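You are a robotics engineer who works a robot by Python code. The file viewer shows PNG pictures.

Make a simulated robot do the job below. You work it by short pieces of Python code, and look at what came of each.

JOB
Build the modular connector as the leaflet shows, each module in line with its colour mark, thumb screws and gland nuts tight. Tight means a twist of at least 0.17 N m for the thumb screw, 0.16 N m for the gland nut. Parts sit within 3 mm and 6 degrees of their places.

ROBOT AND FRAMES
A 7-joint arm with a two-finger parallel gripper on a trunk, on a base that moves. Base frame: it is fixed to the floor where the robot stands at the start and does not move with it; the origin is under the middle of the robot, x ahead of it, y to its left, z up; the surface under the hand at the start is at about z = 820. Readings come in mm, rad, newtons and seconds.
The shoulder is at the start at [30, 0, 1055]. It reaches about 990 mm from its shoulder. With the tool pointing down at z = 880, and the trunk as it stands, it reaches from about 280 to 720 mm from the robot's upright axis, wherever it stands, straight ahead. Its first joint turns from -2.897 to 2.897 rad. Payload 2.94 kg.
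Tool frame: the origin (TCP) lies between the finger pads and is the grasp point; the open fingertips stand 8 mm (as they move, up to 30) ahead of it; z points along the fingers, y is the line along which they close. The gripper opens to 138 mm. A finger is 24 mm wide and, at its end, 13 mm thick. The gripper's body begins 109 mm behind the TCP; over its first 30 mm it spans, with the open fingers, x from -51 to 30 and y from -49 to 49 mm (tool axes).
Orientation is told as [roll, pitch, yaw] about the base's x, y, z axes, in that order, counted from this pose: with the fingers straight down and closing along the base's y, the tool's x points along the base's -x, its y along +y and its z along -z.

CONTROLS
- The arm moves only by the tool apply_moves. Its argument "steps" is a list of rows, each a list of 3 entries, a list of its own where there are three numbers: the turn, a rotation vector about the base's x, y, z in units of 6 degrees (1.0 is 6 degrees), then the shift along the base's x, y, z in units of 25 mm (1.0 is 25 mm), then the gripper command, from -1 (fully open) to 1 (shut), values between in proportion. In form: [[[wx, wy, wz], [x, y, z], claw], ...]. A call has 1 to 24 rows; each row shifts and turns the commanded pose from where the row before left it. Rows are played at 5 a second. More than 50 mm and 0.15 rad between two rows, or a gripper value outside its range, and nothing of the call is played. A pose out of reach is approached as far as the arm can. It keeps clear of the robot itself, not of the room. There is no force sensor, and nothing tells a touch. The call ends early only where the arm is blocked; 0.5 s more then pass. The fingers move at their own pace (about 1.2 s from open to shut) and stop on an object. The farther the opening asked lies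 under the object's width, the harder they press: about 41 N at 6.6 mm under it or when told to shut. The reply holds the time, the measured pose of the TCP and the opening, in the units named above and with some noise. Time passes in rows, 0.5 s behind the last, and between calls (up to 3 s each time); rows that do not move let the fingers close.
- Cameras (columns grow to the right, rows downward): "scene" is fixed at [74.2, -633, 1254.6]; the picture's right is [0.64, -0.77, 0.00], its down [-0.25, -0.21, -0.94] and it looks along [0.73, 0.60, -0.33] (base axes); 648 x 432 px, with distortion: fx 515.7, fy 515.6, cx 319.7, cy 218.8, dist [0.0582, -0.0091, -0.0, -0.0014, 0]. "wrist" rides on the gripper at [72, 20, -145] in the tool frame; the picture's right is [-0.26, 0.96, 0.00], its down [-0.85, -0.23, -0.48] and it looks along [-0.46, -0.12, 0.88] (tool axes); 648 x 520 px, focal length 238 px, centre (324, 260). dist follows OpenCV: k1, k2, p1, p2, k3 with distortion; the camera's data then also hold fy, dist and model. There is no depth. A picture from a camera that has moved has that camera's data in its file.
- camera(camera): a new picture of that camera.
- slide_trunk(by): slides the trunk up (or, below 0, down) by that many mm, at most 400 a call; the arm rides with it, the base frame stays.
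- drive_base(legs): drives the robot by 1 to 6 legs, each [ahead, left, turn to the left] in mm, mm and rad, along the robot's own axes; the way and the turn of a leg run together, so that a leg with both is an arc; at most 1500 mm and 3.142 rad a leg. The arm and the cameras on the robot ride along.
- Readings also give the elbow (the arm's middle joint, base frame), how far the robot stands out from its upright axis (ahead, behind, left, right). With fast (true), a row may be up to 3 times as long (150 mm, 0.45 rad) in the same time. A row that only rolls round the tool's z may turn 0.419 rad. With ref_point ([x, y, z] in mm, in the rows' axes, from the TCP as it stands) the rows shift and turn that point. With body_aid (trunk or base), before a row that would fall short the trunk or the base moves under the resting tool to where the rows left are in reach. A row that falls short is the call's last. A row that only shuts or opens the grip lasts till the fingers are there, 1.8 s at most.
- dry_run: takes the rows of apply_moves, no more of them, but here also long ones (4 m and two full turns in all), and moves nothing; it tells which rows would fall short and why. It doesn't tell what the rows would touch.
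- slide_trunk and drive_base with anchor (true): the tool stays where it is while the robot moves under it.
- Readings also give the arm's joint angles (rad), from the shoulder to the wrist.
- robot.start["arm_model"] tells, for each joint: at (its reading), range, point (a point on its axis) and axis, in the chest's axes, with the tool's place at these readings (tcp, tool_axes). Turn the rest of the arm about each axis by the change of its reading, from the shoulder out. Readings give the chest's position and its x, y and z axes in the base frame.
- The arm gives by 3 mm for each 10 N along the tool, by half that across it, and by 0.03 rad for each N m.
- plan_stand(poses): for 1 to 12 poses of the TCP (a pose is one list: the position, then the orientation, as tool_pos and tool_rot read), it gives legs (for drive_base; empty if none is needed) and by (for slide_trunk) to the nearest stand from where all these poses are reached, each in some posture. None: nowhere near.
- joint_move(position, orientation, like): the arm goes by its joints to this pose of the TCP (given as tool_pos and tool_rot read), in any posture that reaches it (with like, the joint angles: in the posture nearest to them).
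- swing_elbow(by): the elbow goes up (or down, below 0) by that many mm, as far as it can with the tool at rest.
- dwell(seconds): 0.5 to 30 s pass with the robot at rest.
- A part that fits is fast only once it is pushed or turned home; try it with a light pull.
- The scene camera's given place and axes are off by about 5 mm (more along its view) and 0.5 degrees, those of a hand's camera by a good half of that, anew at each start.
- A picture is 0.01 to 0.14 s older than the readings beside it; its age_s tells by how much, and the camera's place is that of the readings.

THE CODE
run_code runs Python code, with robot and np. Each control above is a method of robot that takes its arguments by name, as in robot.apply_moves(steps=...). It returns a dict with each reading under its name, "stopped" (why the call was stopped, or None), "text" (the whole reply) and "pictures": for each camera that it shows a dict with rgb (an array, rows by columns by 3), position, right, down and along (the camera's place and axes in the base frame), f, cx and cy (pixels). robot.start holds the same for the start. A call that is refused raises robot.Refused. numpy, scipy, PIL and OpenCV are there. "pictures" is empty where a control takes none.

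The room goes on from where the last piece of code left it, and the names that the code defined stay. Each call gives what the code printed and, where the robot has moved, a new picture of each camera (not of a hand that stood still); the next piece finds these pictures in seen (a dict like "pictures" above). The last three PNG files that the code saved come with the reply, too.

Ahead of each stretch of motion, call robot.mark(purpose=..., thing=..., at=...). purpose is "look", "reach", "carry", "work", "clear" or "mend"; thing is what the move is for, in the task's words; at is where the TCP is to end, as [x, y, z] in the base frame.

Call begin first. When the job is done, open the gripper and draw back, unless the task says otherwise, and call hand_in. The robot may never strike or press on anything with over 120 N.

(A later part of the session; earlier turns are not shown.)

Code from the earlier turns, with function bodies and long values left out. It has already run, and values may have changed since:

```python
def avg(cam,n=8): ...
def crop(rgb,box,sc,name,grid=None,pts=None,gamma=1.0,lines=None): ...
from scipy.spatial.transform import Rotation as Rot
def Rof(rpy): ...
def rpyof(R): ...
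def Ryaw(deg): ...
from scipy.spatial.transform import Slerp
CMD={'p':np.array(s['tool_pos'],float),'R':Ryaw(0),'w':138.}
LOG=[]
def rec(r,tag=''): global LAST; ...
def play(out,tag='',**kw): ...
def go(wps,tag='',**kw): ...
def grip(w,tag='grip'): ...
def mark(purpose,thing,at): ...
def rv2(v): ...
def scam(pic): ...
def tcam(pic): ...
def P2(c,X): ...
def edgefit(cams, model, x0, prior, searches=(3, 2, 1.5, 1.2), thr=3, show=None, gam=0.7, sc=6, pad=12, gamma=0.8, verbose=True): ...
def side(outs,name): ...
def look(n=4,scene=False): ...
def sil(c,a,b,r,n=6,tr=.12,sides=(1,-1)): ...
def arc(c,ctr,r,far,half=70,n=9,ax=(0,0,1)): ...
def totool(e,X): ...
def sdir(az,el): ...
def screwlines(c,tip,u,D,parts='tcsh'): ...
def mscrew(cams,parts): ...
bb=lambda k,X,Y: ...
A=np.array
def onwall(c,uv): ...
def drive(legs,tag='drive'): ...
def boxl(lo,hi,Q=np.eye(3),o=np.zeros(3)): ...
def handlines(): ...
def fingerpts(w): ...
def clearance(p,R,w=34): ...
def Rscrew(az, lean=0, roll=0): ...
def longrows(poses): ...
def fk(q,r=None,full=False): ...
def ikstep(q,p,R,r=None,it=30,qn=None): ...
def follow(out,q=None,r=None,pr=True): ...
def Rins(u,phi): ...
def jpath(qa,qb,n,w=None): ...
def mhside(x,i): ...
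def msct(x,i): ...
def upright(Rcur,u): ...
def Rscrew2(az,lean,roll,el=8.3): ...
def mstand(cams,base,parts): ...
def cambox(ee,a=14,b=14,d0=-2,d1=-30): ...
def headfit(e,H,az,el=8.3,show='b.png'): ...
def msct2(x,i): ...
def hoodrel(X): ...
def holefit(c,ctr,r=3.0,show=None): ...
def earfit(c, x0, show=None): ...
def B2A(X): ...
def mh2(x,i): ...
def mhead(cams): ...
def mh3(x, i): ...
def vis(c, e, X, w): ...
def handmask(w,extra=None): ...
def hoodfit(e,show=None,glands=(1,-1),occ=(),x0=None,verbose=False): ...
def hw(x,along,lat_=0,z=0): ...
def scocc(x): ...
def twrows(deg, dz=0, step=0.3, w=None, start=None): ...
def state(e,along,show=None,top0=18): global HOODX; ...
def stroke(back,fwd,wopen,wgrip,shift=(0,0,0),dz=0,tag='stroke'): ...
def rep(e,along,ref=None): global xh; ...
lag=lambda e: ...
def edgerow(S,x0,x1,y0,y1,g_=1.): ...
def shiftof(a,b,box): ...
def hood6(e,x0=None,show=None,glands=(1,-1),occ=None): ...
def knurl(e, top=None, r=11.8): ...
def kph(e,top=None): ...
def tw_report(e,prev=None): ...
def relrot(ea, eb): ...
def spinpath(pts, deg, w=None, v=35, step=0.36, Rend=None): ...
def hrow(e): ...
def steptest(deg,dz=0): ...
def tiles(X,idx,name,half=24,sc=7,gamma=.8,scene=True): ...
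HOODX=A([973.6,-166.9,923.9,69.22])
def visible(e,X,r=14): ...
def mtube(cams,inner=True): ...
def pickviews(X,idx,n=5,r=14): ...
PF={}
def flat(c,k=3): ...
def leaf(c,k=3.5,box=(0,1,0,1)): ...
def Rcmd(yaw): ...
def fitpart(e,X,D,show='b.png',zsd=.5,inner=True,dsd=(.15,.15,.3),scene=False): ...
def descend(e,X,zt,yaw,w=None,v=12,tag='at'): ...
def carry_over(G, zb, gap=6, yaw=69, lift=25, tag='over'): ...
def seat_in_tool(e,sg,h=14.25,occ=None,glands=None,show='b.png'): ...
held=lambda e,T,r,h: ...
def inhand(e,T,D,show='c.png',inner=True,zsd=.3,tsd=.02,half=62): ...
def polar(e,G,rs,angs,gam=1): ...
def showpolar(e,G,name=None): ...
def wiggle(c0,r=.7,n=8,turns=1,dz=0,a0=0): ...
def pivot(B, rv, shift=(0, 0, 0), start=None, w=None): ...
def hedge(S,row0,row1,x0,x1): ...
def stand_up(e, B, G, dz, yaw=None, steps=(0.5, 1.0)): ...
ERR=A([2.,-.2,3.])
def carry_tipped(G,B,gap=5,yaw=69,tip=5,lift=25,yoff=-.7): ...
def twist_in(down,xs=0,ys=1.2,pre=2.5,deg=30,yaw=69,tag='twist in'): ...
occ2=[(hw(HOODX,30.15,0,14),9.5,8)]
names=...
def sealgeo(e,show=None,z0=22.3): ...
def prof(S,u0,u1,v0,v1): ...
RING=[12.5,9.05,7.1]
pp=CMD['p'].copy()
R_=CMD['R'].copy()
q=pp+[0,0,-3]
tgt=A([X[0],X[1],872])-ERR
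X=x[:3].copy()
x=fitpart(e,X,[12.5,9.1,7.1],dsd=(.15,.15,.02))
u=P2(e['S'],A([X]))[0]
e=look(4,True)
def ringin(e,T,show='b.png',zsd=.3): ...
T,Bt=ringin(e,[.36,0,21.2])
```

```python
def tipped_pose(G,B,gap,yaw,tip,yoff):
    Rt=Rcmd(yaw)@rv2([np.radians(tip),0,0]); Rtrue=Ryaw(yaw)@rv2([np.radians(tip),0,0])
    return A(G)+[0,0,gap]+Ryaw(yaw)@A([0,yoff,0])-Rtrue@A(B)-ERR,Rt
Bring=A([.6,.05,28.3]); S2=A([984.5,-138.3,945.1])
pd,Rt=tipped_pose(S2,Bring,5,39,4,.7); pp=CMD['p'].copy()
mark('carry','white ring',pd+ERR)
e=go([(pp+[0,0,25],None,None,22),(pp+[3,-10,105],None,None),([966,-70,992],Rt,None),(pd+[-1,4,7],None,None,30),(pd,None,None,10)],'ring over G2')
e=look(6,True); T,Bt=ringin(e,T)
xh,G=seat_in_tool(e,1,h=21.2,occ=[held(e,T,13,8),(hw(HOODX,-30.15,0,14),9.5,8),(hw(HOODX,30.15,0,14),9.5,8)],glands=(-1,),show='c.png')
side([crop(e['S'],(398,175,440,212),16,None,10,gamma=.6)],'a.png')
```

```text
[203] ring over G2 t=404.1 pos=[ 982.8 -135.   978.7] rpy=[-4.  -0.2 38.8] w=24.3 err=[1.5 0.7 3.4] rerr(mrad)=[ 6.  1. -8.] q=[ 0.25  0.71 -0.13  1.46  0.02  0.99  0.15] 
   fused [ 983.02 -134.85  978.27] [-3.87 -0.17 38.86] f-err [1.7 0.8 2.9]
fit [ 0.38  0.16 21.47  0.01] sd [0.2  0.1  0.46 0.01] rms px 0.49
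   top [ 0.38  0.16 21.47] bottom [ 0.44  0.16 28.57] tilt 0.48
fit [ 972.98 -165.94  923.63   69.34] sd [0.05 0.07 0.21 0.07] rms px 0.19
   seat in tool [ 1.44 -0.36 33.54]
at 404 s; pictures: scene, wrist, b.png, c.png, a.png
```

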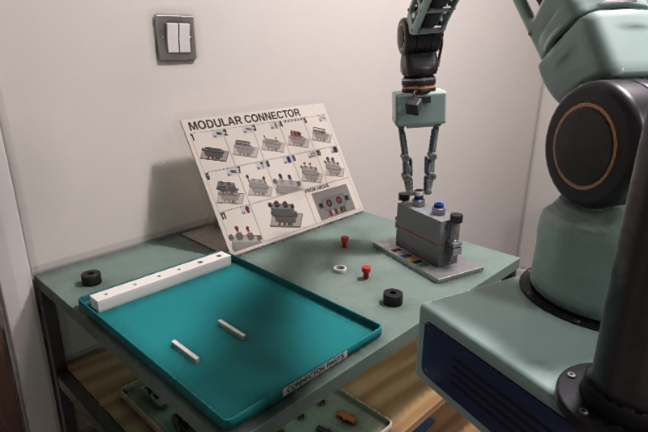

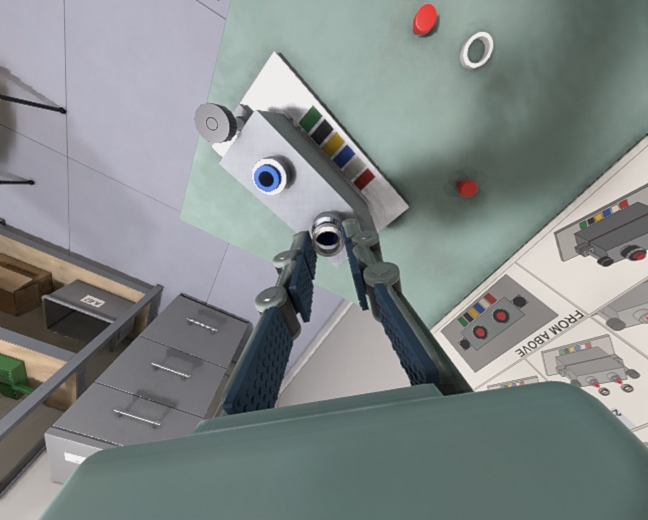

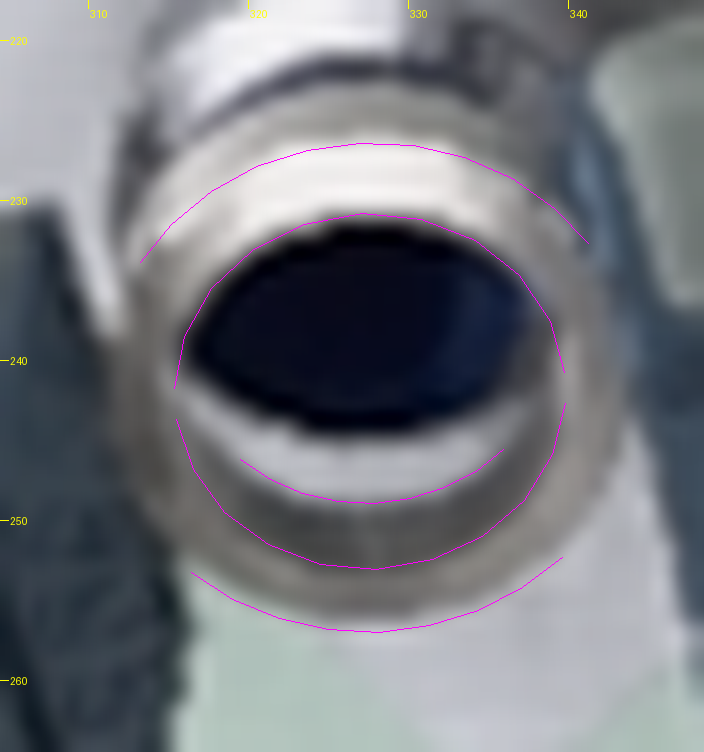

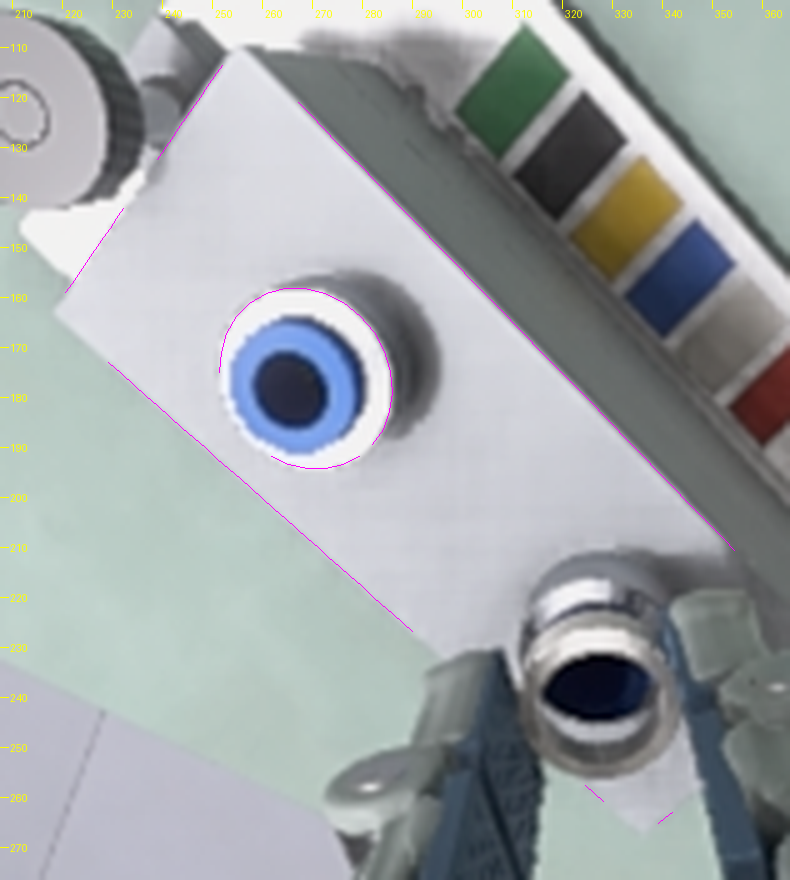

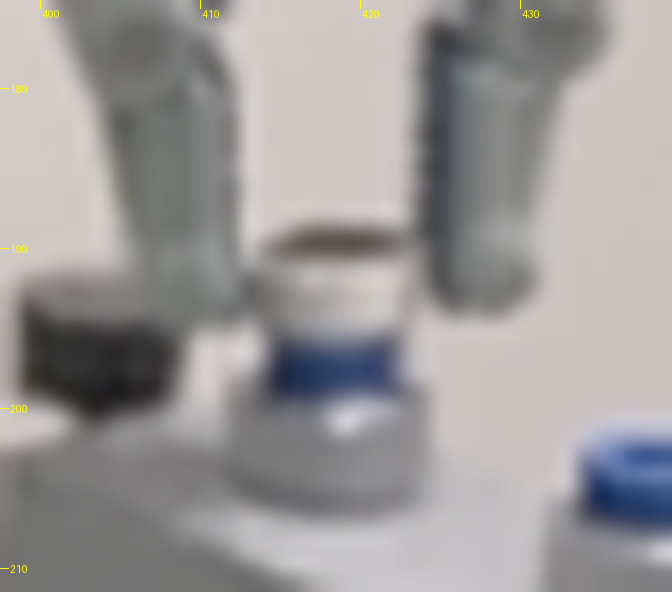

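```python
def sealtop(e,T0,show='b.png',zsd=.4,back=True,rs=8.6):
    ct=tcam(e['W']); u=e['fR'].T@A([0,0,-1.])
    def m(x,i):
        t=A(x[:3]); L=[arc(ct,t+u*7,12.8,False,40,11,ax=u),arc(ct,t+u*21.2,12.8,False,50,13,ax=u)]
        if back: L+=[arc(ct,t+u*.5,rs,True,50,13,ax=u)]
        return L
    x=edgefit([ct],m,T0,[1.5,1,zsd],show=show,sc=8,searches=(2,1.5,1.2),pad=8); return x
s=sealtop(e,[1.44,-.36,33.5])
for k in (190,186):
    print(k,end=' '); sealtop(LOG[k],totool(LOG[k],[963.2,-194.2,945.1]),None); print('    hood-fit:',end=' '); seat_in_tool(LOG[k],-1,h=21.2,occ=occ2+[(hw(HOODX,-30.15,0,14),9.5,8)],glands=(1,),show=None)
```

```text
fit [ 1.54 -0.87 32.84] sd [0.24 0.15 0.67] rms px 0.37
190 fit [ 1.5   0.2  27.16] sd [0.27 0.16 0.74] rms px 0.33
    hood-fit: fit [ 974.13 -166.68  924.62   69.15] sd [0.28 0.11 0.81 0.24] rms px 0.27
   seat in tool [ 0.55 -0.19 30.88]
186 fit [ 2.59 -0.13 18.29] sd [0.26 0.15 0.7 ] rms px 0.26
    hood-fit: fit [ 973.93 -165.95  924.43   69.17] sd [0.21 0.1  0.56 0.17] rms px 0.28
   seat in tool [ 1.01 -0.52 23.87]
at 404 s; pictures: b.png
```

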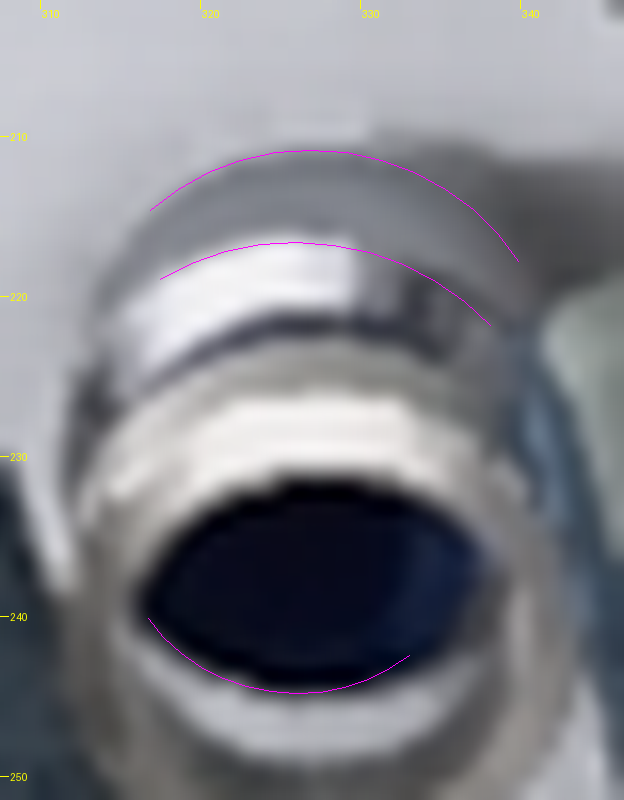

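```python
mark('carry','white ring',[984.5,-138.3,966.5])
e=twist_in(5.0,xs=.8,ys=-1.3,pre=2.4,deg=20,yaw=39,tag='ring2 twist')
e=look(6,True); T,Bt=ringin(e,T)
xh,G=seat_in_tool(e,1,h=21.2,occ=[held(e,T,13,8),(hw(HOODX,-30.15,0,14),9.5,8),(hw(HOODX,30.15,0,14),9.5,8)],glands=(-1,),show=None)
side([crop(e['S'],(398,175,440,212),16,None,10,gamma=.6)],'a.png')
```

```text
[204] ring2 twist t=406.0 pos=[ 983.  -137.9  970.9] rpy=[-3.6 -1.8 18.8] w=24.3 err=[ 1.5 -0.7  3.4] rerr(mrad)=[ 8. -4. -8.] q=[ 0.2   0.72 -0.21  1.47  0.09  0.96  0.45] 
   fused [ 983.75 -137.91  970.02] [-3.6  -1.77 18.77] f-err [ 2.2 -0.7  2.6]
fit [ 0.5   0.2  21.49  0.07] sd [0.15 0.08 0.29 0.01] rms px 0.41
   top [ 0.5   0.2  21.49] bottom [ 1.02  0.2  28.57] tilt 4.26
fit [ 973.48 -166.98  923.79   69.31] sd [0.06 0.11 0.24 0.07] rms px 0.21
   seat in tool [ 0.69  0.64 25.04]
at 406 s; pictures: scene, wrist, b.png, a.png
```

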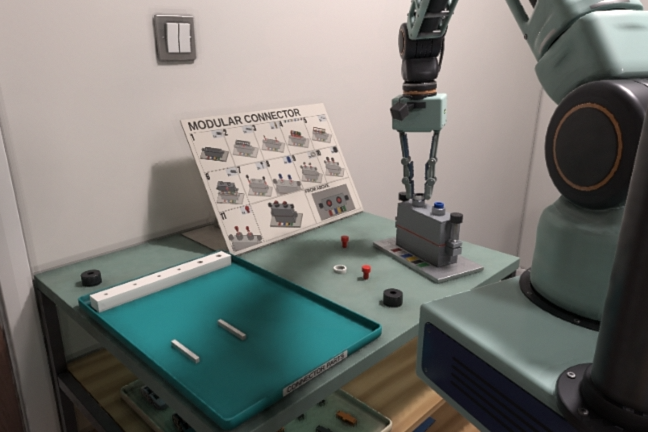

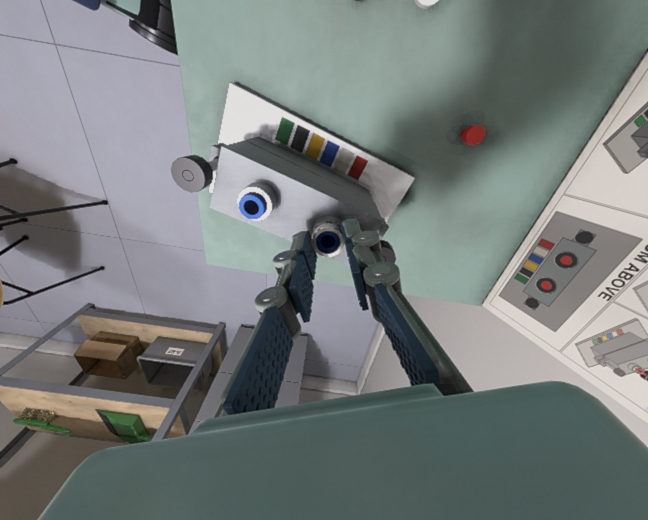

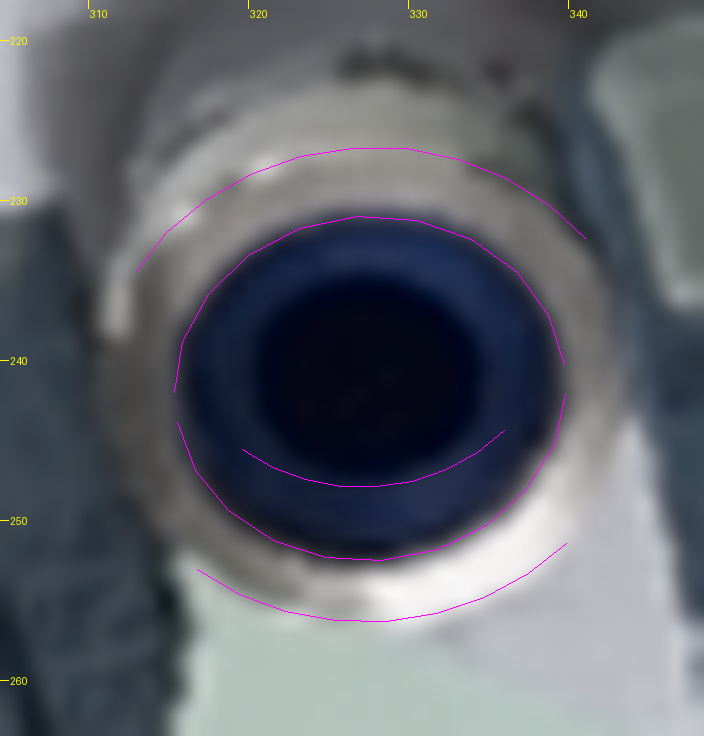

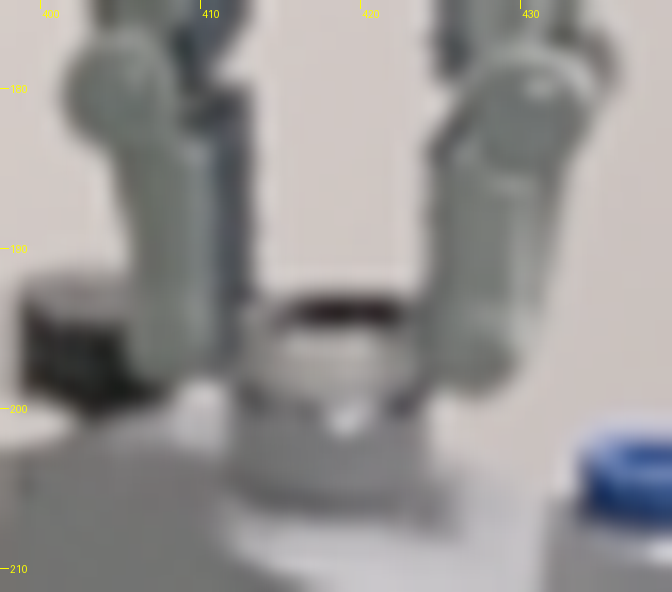

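```python
Bc=A([.6,.2,26.5]); pc,Rc=stand_up(e,Bc,G,0); print(pc-CMD['p'])
p0,R0=CMD['p'].copy(),CMD['R'].copy(); sl=Slerp([0,1],Rot.from_matrix([R0,Rc]))
o=[(p0+(pc-p0)*.5+[0,0,-.5],sl(.5).as_matrix(),18.5),(pc+[0,0,-1.5],Rc,18.5),(pc+[0,0,-5],Rc,18.5),(pc+[0,0,-8.5],Rc,18.5)]
mark('work','white ring',[984.3,-138.3,966.3])
e=play(o,'ring2 down'); e=look(6,True)
xh,G=seat_in_tool(e,1,h=14.2,occ=[held(e,T,13,8),(hw(HOODX,-30.15,0,14),9.5,8),(hw(HOODX,30.15,0,14),9.5,8)],glands=(-1,),show=None)
side([crop(e['S'],(398,175,440,212),16,None,10,gamma=.6),crop(e['W'],(300,210,356,266),11,None,10,gamma=.6)],'a.png')
```

```text
[ 1.01 -0.86  0.03]
[205] ring2 down t=407.0 pos=[ 984.8 -139.6  968.3] rpy=[ 0.3  0.2 18.7] w=24.3 err=[ 2.3 -1.5  9.3] rerr(mrad)=[-36. -53. 326.] q=[ 0.26  0.72 -0.17  1.47  0.14  0.96  0.39] 
   fused [ 984.89 -139.24  967.86] [2.02 1.42 9.14] f-err [ 2.4 -1.2  8.9]
fit [ 972.38 -167.04  925.91   70.15] sd [0.17 0.21 0.65 0.15] rms px 0.36
   seat in tool [ 2.12  2.35 27.67]
at 407 s; pictures: scene, wrist, a.png
```

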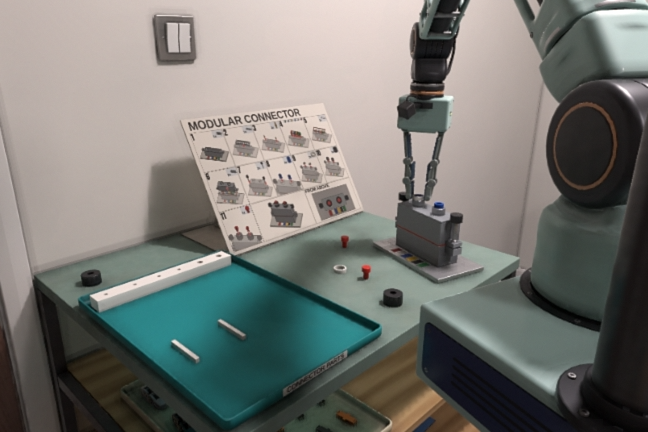

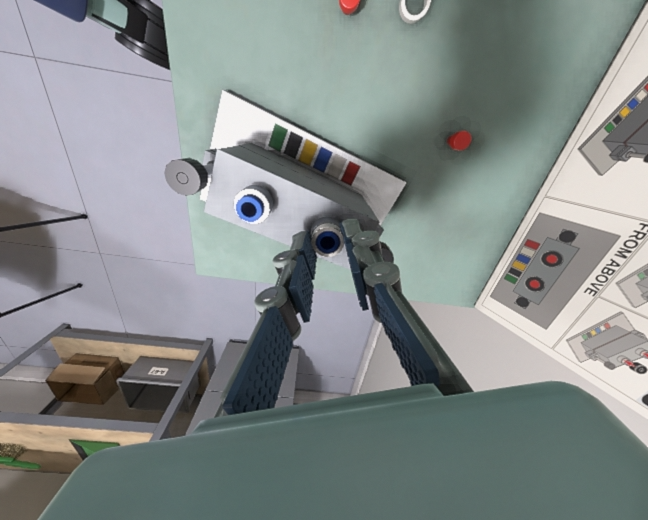

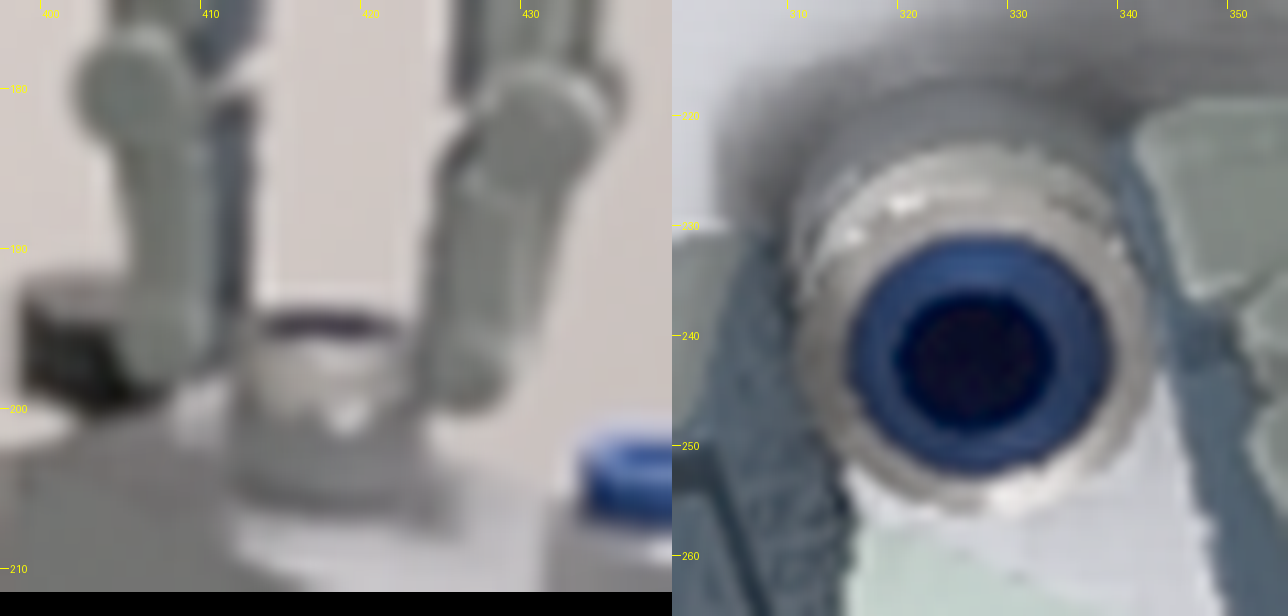

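```python
import types
used=set()
for n,f in list(globals().items()):
    if isinstance(f,types.FunctionType) and f.__globals__ is globals():
        def names(co):
            s=set(co.co_names)
            for c_ in co.co_consts:
                if isinstance(c_,types.CodeType): s|=names(c_)
            return s
        used|={k for k in names(f.__code__) if k in globals() and not isinstance(globals()[k],(types.FunctionType,types.ModuleType,type))}
print(sorted(used))
```

```text
['A', 'AM', 'Ap', 'BO', 'Bp', 'CMD', 'CT', 'Ds', 'Dw', 'EA', 'ERR', 'FA', 'FC', 'FOBS', 'GL', 'HE_R', 'HE_p', 'HOODC', 'HOODX', 'HP', 'Ks', 'Kw', 'LAST', 'LF0', 'LFu', 'LFv', 'LOG', 'MOD', 'MT', 'NAME', 'OBS', 'PO', 'PTS', 'QA', 'QP', 'QR', 'QX', 'R0', 'RcN', 'S', 'S0', 'SC', 'SLOT', 'T', 'TAB', 'TIPZ', 'U', 'VIEW', 'VP', 'WH', 'YAW', 'ax', 'c', 'cross', 'ct', 'dw', 'eT0', 'eV', 'g', 'lat', 'nw', 'pcG', 'pcN', 'r_', 'robot', 'x', 'x0', 'xfr', 'xg0', 'xgt', 'xh', 'xot']
at 407 s; pictures: none, as the robot has not moved
```

```python
R0=np.diag([-1.,1,-1])
e=LAST; e['R']=Rof(e['r']['tool_rot']); print(np.degrees(rpyof(CMD['R'])))
e=look(6,True)
xh,G=seat_in_tool(e,1,h=14.2,occ=[held(e,T,13,8),(hw(HOODX,-30.15,0,14),9.5,8),(hw(HOODX,30.15,0,14),9.5,8)],glands=(-1,),show='b.png')
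S_=e['S']
for k in (190,205):
    a=LOG[k]['S']['rgb'].astype(float)[189:203,417:420].mean(1); print(k,a[:,0].round(0))
```

```text
[-0.37  0.27 19.3 ]
   fused [ 984.89 -139.24  967.86] [ 0.3   0.15 18.73] f-err [ 2.4 -1.2  8.9]
fit [ 973.84 -167.84  923.41   69.31] sd [0.05 0.09 0.22 0.06] rms px 0.25
   seat in tool [ 0.43 -0.4  30.25]
190 [181. 181. 181. 181. 175. 109.  31.  29.  14.   7.  27.  78.  93.  65.]
205 [181. 181. 181. 183. 174.  77.  35. 105. 148. 132. 126. 122. 107.  76.]
at 407 s; pictures: b.png
```

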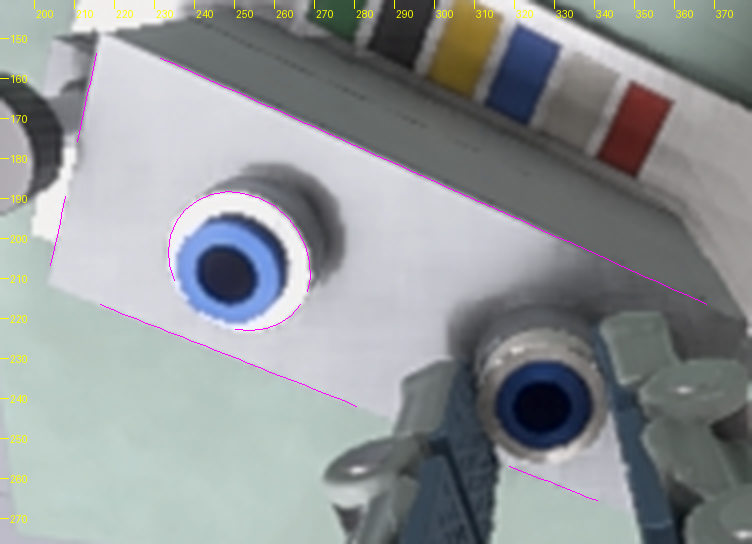

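```python
pp=CMD['p'].copy(); R_=CMD['R'].copy()
mark('clear','white ring',[984,-138,990])
q=pp+[0,0,5.5]
play([(q,R_,18.5),(q,R_,32)],'rel ring2')
X=PF['ring1'][:3]; tgt=A([X[0],X[1],872])-ERR
mark('reach','white ring',tgt+ERR)
e=go([(q+[-1,0,22],None,32,22),([925,-117,985],None,33),([tgt[0]+30,tgt[1]-10,935],Rcmd(39),34),(tgt+[0,0,20],None,34),(tgt,None,34,22)],'above ring1')
e=look(6,True); x=fitpart(e,X,RING,dsd=(.15,.15,.02)); print(totool(e,x[:3]))
side([crop(LOG[205]['S'],(405,183,450,220),14,None,10,gamma=.8),crop(e['S'],(405,183,450,220),14,None,10,gamma=.8)],'a.png')
print(shiftof(LOG[205]['S'],e['S'],(415,191,421,198)))
```

```text
[206] rel ring2 t=407.9 pos=[ 986.5 -137.2  968.9] rpy=[-0.1  0.  18.7] w=32.6 err=[4.  0.9 4.4] rerr(mrad)=[  6.  -3. -11.] q=[ 0.26  0.72 -0.18  1.47  0.14  0.96  0.39] 
[207] above ring1 t=410.2 pos=[809.8 -72.  873.9] rpy=[ 0.1 -0.3 38.8] w=34.5 err=[2.6 1.  4.9] rerr(mrad)=[ 8. -0. -8.] q=[-0.01  0.78 -0.07  1.69  0.08  0.67  0.42] 
   fused [809.2  -72.31 873.64] [ 0.08 -0.37 38.79] f-err [2.  0.7 4.6]
fit [809.64 -74.04 827.56  12.52   9.12   7.1 ] sd [0.19 0.11 0.49 0.07 0.08 0.02] rms px 0.27
[ 1.04 -1.69 46.07]
[0.82 0.06]
at 410 s; pictures: scene, wrist, b.png, a.png
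```

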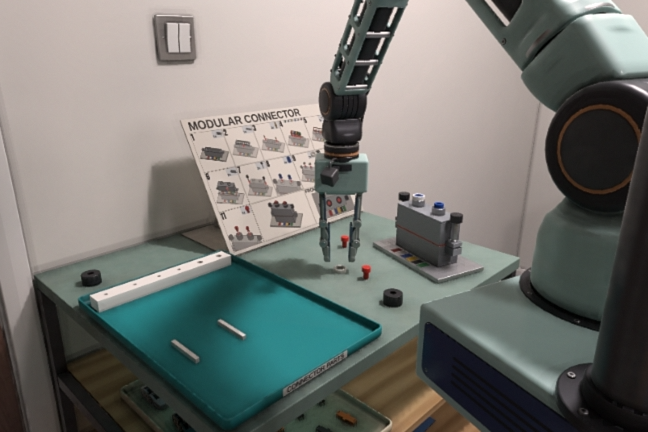

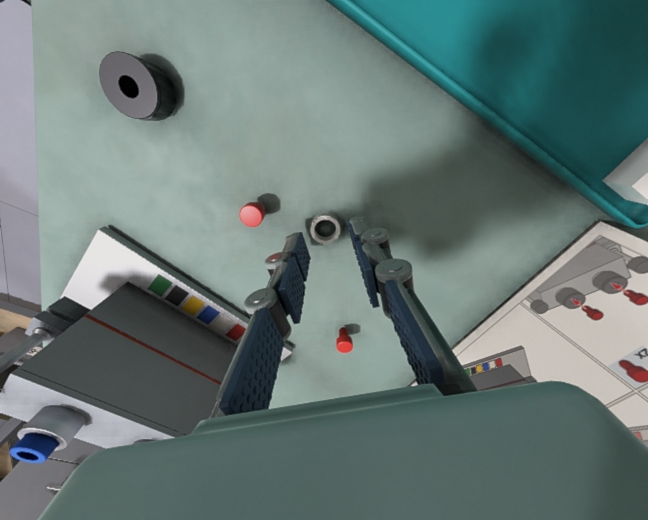

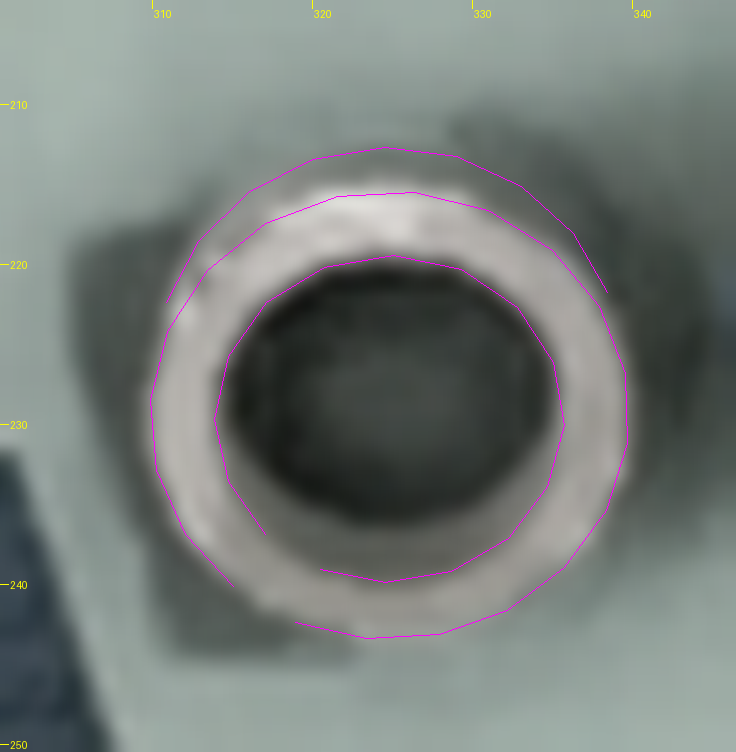

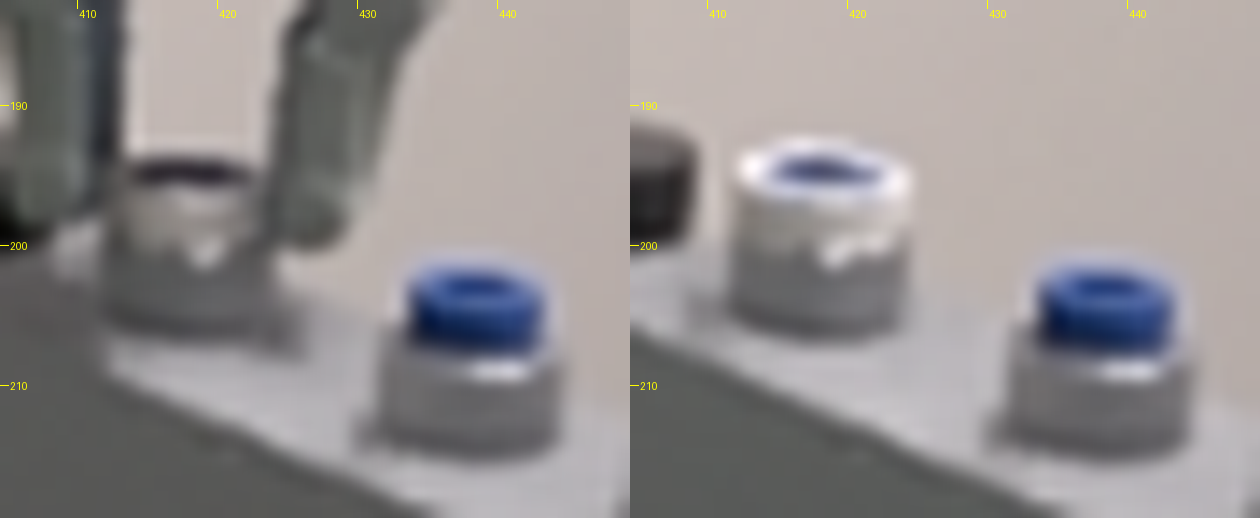

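```python
def ringscene(S,sg,show='a.png',r=12.5,h0=21.3):
    g=hw(HOODX,sg*30.15,0,0); rt=S['right']
    def m(x,i):
        b=g+A([0,0,x[0]])+rt*x[2]; u=A([0,0,1.])+rt*x[3]; u/=np.linalg.norm(u); t=b+[0,0,x[1]]+rt*x[4]
        return [arc(S,t,r-.3,True,70,11,ax=u),arc(S,t,r-.3,False,70,11,ax=u),arc(S,b,12.8,False,55,9)]+sil(S,b+[0,0,2],b+[0,0,12],12.8,4)
    x=edgefit([S],m,[.8,h0,0,0,0],[1,2,2,.1,.3],searches=(1.5,1.2),show=show,sc=10,pad=5); print('height',x[1].round(2),'tilt',np.degrees(x[3]).round(1)); return x
S_=scam(avg('scene',12)); ringscene(S_,1)
X=x[:3].copy(); mark('reach','white ring',X+[0,0,22])
e=descend(e,X,22.0,39,w=32)
e=look(4,True); x=fitpart(e,X,[12.5,9.1,7.1],dsd=(.15,.15,.02)); print(totool(e,x[:3]))
```

```text
fit [ 1.04 20.8   0.26 -0.01  0.1 ] sd [0.23 0.29 0.21 0.03 0.31] rms px 0.31
height 20.8 tilt -0.3
[208] at t=411.4 pos=[809.8 -74.9 849.2] rpy=[ 0.1  0.1 39. ] w=32.5 err=[ 2.1 -0.2  4.3] rerr(mrad)=[ 8.  0. -7.] q=[-0.01  0.82 -0.06  1.69  0.08  0.63  0.41] 
   fused [809.84 -74.36 849.01] [ 0.11  0.   39.06] f-err [2.2 0.4 4.1]
fit [809.69 -73.61 827.68  12.58   9.16   7.1 ] sd [0.22 0.13 0.5  0.08 0.07 0.02] rms px 0.35
[-0.36  0.63 21.33]
at 411 s; pictures: scene, wrist, a.png, b.png
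```

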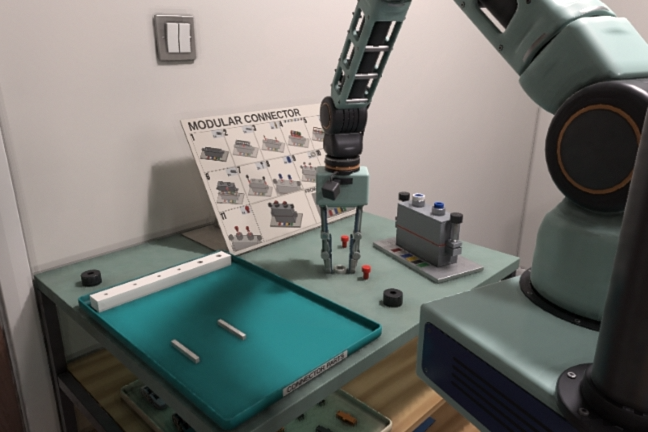

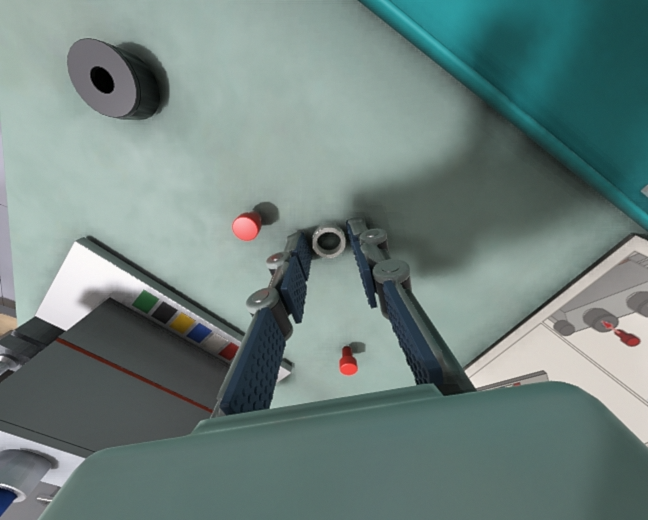

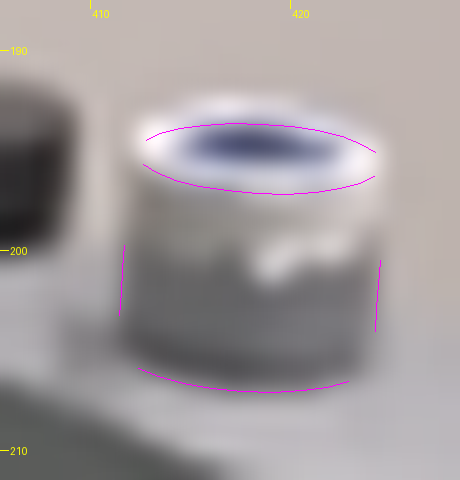

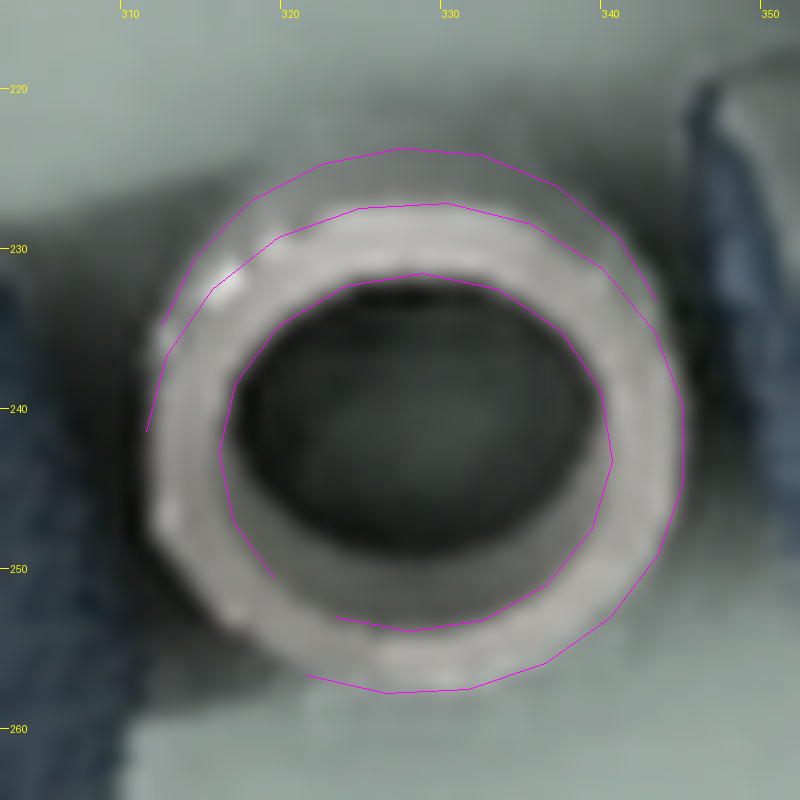

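```python
e=grip(18.5,'grip ring1'); e=look(4); T,Bt=ringin(e,[-.3,0,21.8],show=None)
Bring=A([T[0]-.1,.05,28.9]); S1=A([963.0,-194.6,945.1])
pd,Rt=tipped_pose(S1,Bring,5,39,4,.7); pp=CMD['p'].copy()
mark('carry','white ring',pd+ERR)
e=go([(pp+[0,0,28],None,None,22),(pp+[45,-35,115],None,None),([915,-158,992],Rt,None),(pd+[-3,2.5,7],None,None,30),(pd,None,None,10)],'ring over G1')
e=look(6,True); T,Bt=ringin(e,T,show=None)
occR=[(hw(HOODX,-30.15,0,14),9.5,8),(hw(HOODX,30.15,0,14),13,8)]
xh,G=seat_in_tool(e,-1,h=21.2,occ=[held(e,T,13,8)]+occR,glands=(1,),show='c.png')
s=sealtop(e,totool(e,G))
side([crop(e['S'],(418,183,460,220),16,None,10,gamma=.6)],'a.png')
```

```text
[209] grip ring1 t=412.1 pos=[809.7 -75.1 848.9] rpy=[-0.1  0.1 39. ] w=24.4 err=[ 2.  -0.4  4. ] rerr(mrad)=[ 7. -1. -7.] q=[-0.01  0.82 -0.07  1.69  0.08  0.63  0.41] 
   fused [809.7  -74.59 848.67] [ 0.01  0.   39.07] f-err [2.  0.1 3.7]
fit [-0.77 -0.02 21.72  0.02] sd [0.15 0.1  0.31 0.01] rms px 0.35
   top [-0.77 -0.02 21.72] bottom [-0.64 -0.02 28.82] tilt 1.01
[210] ring over G1 t=414.6 pos=[ 960.4 -191.1  982.1] rpy=[-3.8 -0.4 38.8] w=24.4 err=[1.8 1.8 6.2] rerr(mrad)=[10. -0. -8.] q=[ 0.27  0.57 -0.15  1.7   0.02  0.88  0.11] 
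   fused [ 960.74 -190.87  981.64] [-3.69 -0.41 38.84] f-err [2.1 2.  5.7]
fit [-0.91 -0.07 21.9  -0.01] sd [0.16 0.08 0.36 0.01] rms px 0.45
   top [-0.91 -0.07 21.9 ] bottom [-0.98 -0.07 29.  ] tilt -0.57
fit [ 973.08 -165.85  924.13   68.98] sd [0.21 0.12 0.56 0.16] rms px 0.29
   seat in tool [ 1.03 -1.04 36.44]
fit [ 0.81 -1.23 35.94] sd [0.21 0.16 0.59] rms px 0.38
at 415 s; pictures: scene, wrist, c.png, b.png, a.png
```

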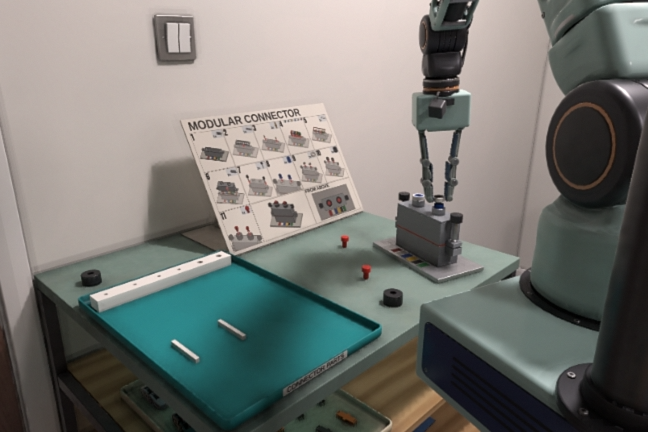

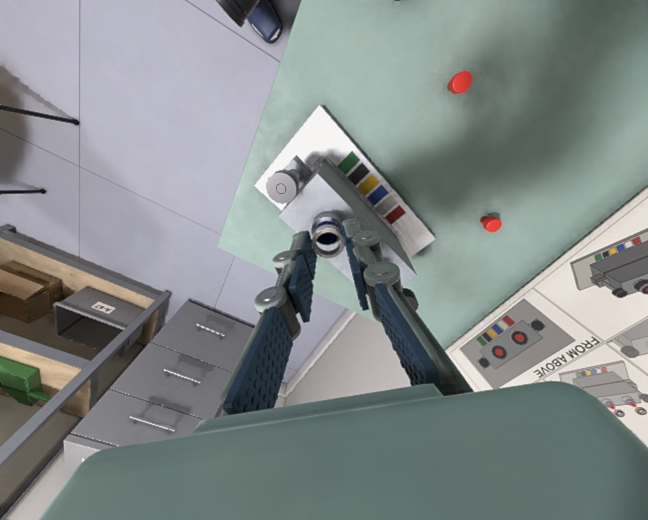

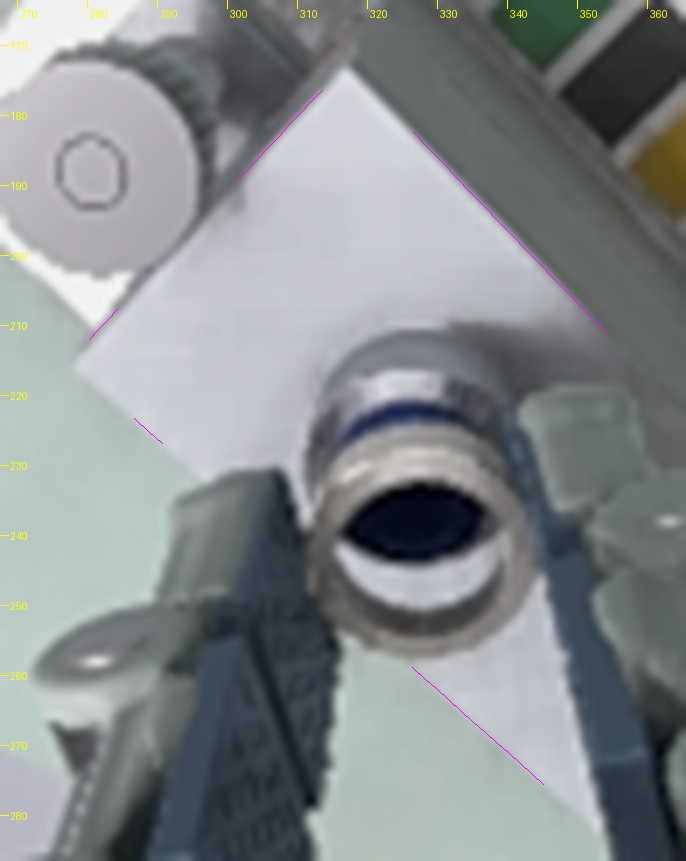

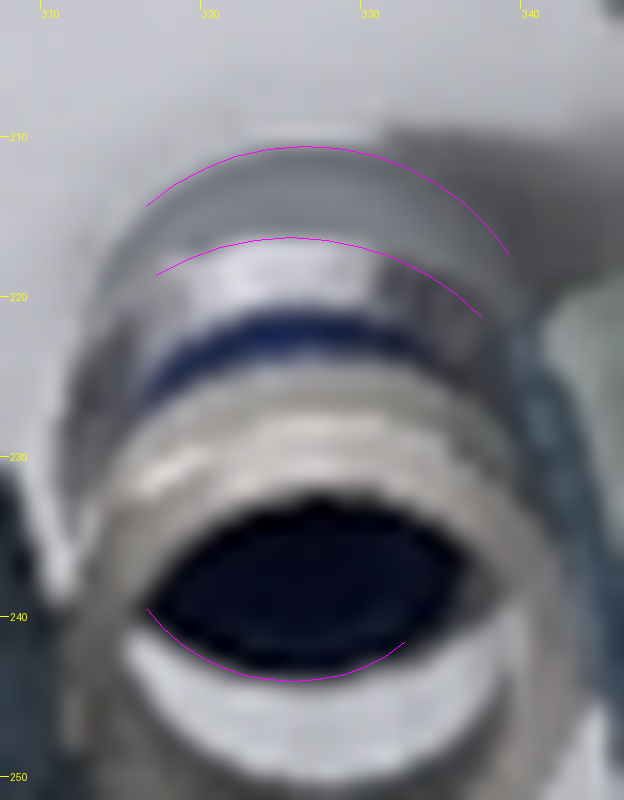

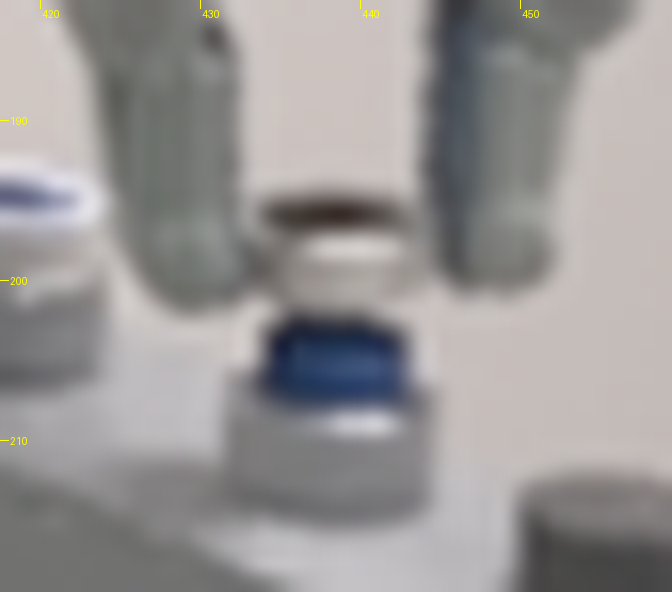

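```python
mark('carry','white ring',[963.2,-194.3,967])
e=twist_in(6.4,xs=1.25,ys=-1.4,pre=2.4,deg=20,yaw=39,tag='ring1 twist')
e=look(6,True); T,Bt=ringin(e,T)
xh,G=seat_in_tool(e,-1,h=21.2,occ=[held(e,T,13,8)]+occR,glands=(1,),show=None)
side([crop(e['S'],(418,183,460,220),16,None,10,gamma=.6)],'a.png')
```

```text
[211] ring1 twist t=416.5 pos=[ 960.2 -194.2  970.7] rpy=[-3.6 -1.7 18.9] w=24.4 err=[1.6 0.5 4. ] rerr(mrad)=[ 8. -2. -7.] q=[ 0.2   0.59 -0.23  1.72  0.08  0.85  0.41] 
   fused [ 960.39 -193.68  970.29] [-3.5  -1.79 18.84] f-err [1.8 1.1 3.6]
fit [-0.68  0.14 21.93  0.02] sd [0.15 0.09 0.29 0.01] rms px 0.48
   top [-0.68  0.14 21.93] bottom [-0.54  0.14 29.03] tilt 1.1
fit [ 973.87 -166.2   923.8    69.33] sd [0.1  0.07 0.28 0.07] rms px 0.31
   seat in tool [-1.67 -0.05 25.41]
at 417 s; pictures: scene, wrist, b.png, a.png
```

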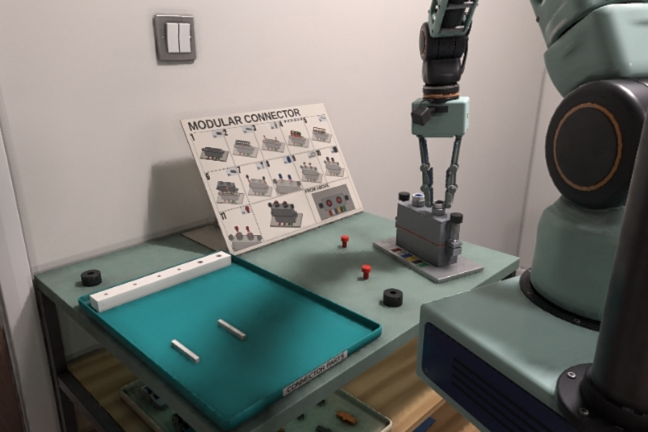

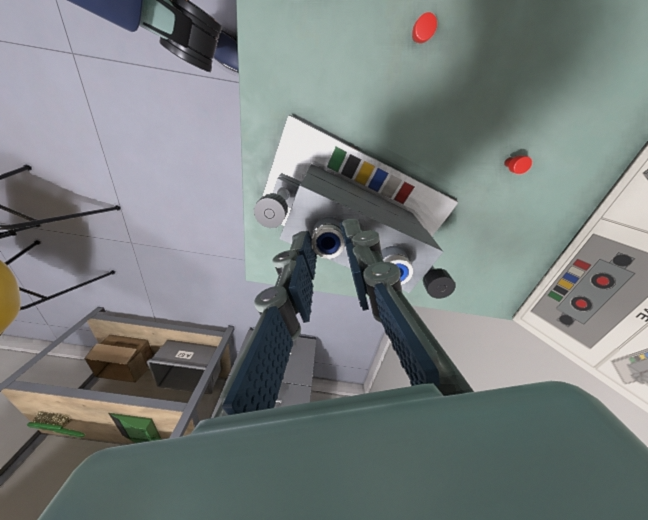

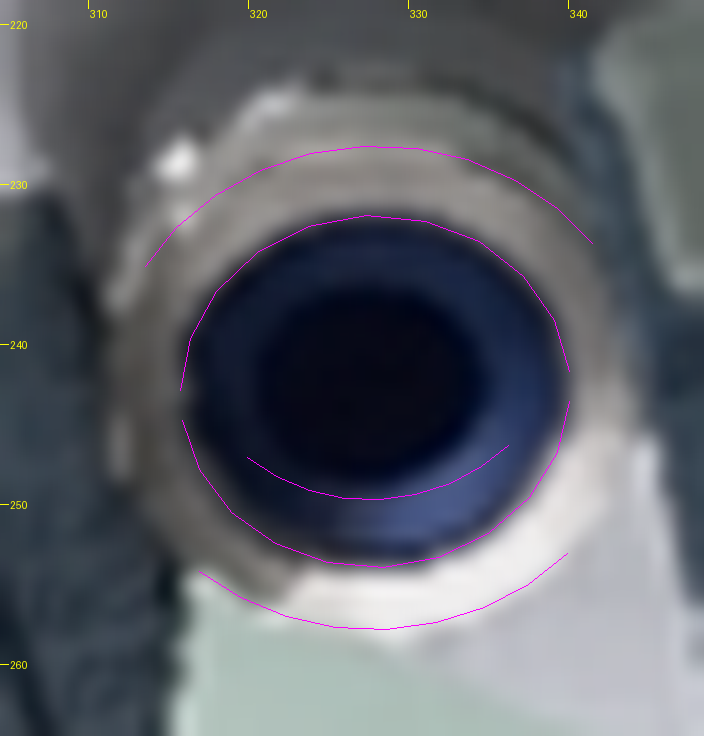

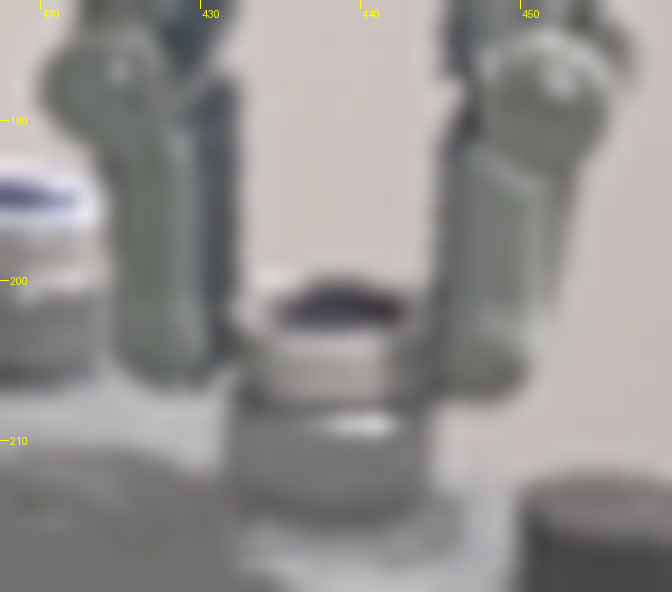

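```python
def upright_down(e,Bc,G,dzs,tag,yaw=None):
    pc,Rc=stand_up(e,Bc,G,0,yaw); print('shift',pc-CMD['p'])
    pa,Ra=CMD['p'].copy(),CMD['R'].copy(); s_=Slerp([0,1],Rot.from_matrix([Ra,Rc])); w=CMD['w']
    o=[(pa+(pc-pa)*.5+[0,0,dzs[0]/3],s_(.5).as_matrix(),w)]+[(pc+[0,0,d],Rc,w) for d in dzs]
    return play(o,tag)
mark('work','white ring',[963.2,-194.3,967.5])
e=upright_down(e,A([-.8,.1,26.5]),G,(-1.5,-5,-8),'ring1 down'); e=look(6,True)
xh,G=seat_in_tool(e,-1,h=14.2,occ=[held(e,T,13,8)]+occR,glands=(1,),show=None)
side([crop(e['S'],(405,183,460,220),16,None,10,gamma=.6),crop(e['W'],(300,210,356,266),11,None,10,gamma=.6)],'a.png')
```

```text
shift [ 2.12 -1.08  0.08]
[212] ring1 down t=417.5 pos=[ 963.8 -195.7  968. ] rpy=[ 0.2 -0.1 18.9] w=24.4 err=[3.1 0.1 9.3] rerr(mrad)=[14. -3. -7.] q=[ 0.28  0.59 -0.19  1.72  0.14  0.85  0.33] 
   fused [ 963.5  -195.54  967.  ] [ 0.24 -0.13 18.83] f-err [2.8 0.3 8.3]
fit [ 974.28 -166.32  923.72   69.26] sd [0.09 0.08 0.26 0.07] rms px 0.28
   seat in tool [-0.37  0.81 29.08]
at 418 s; pictures: scene, wrist, a.png
```

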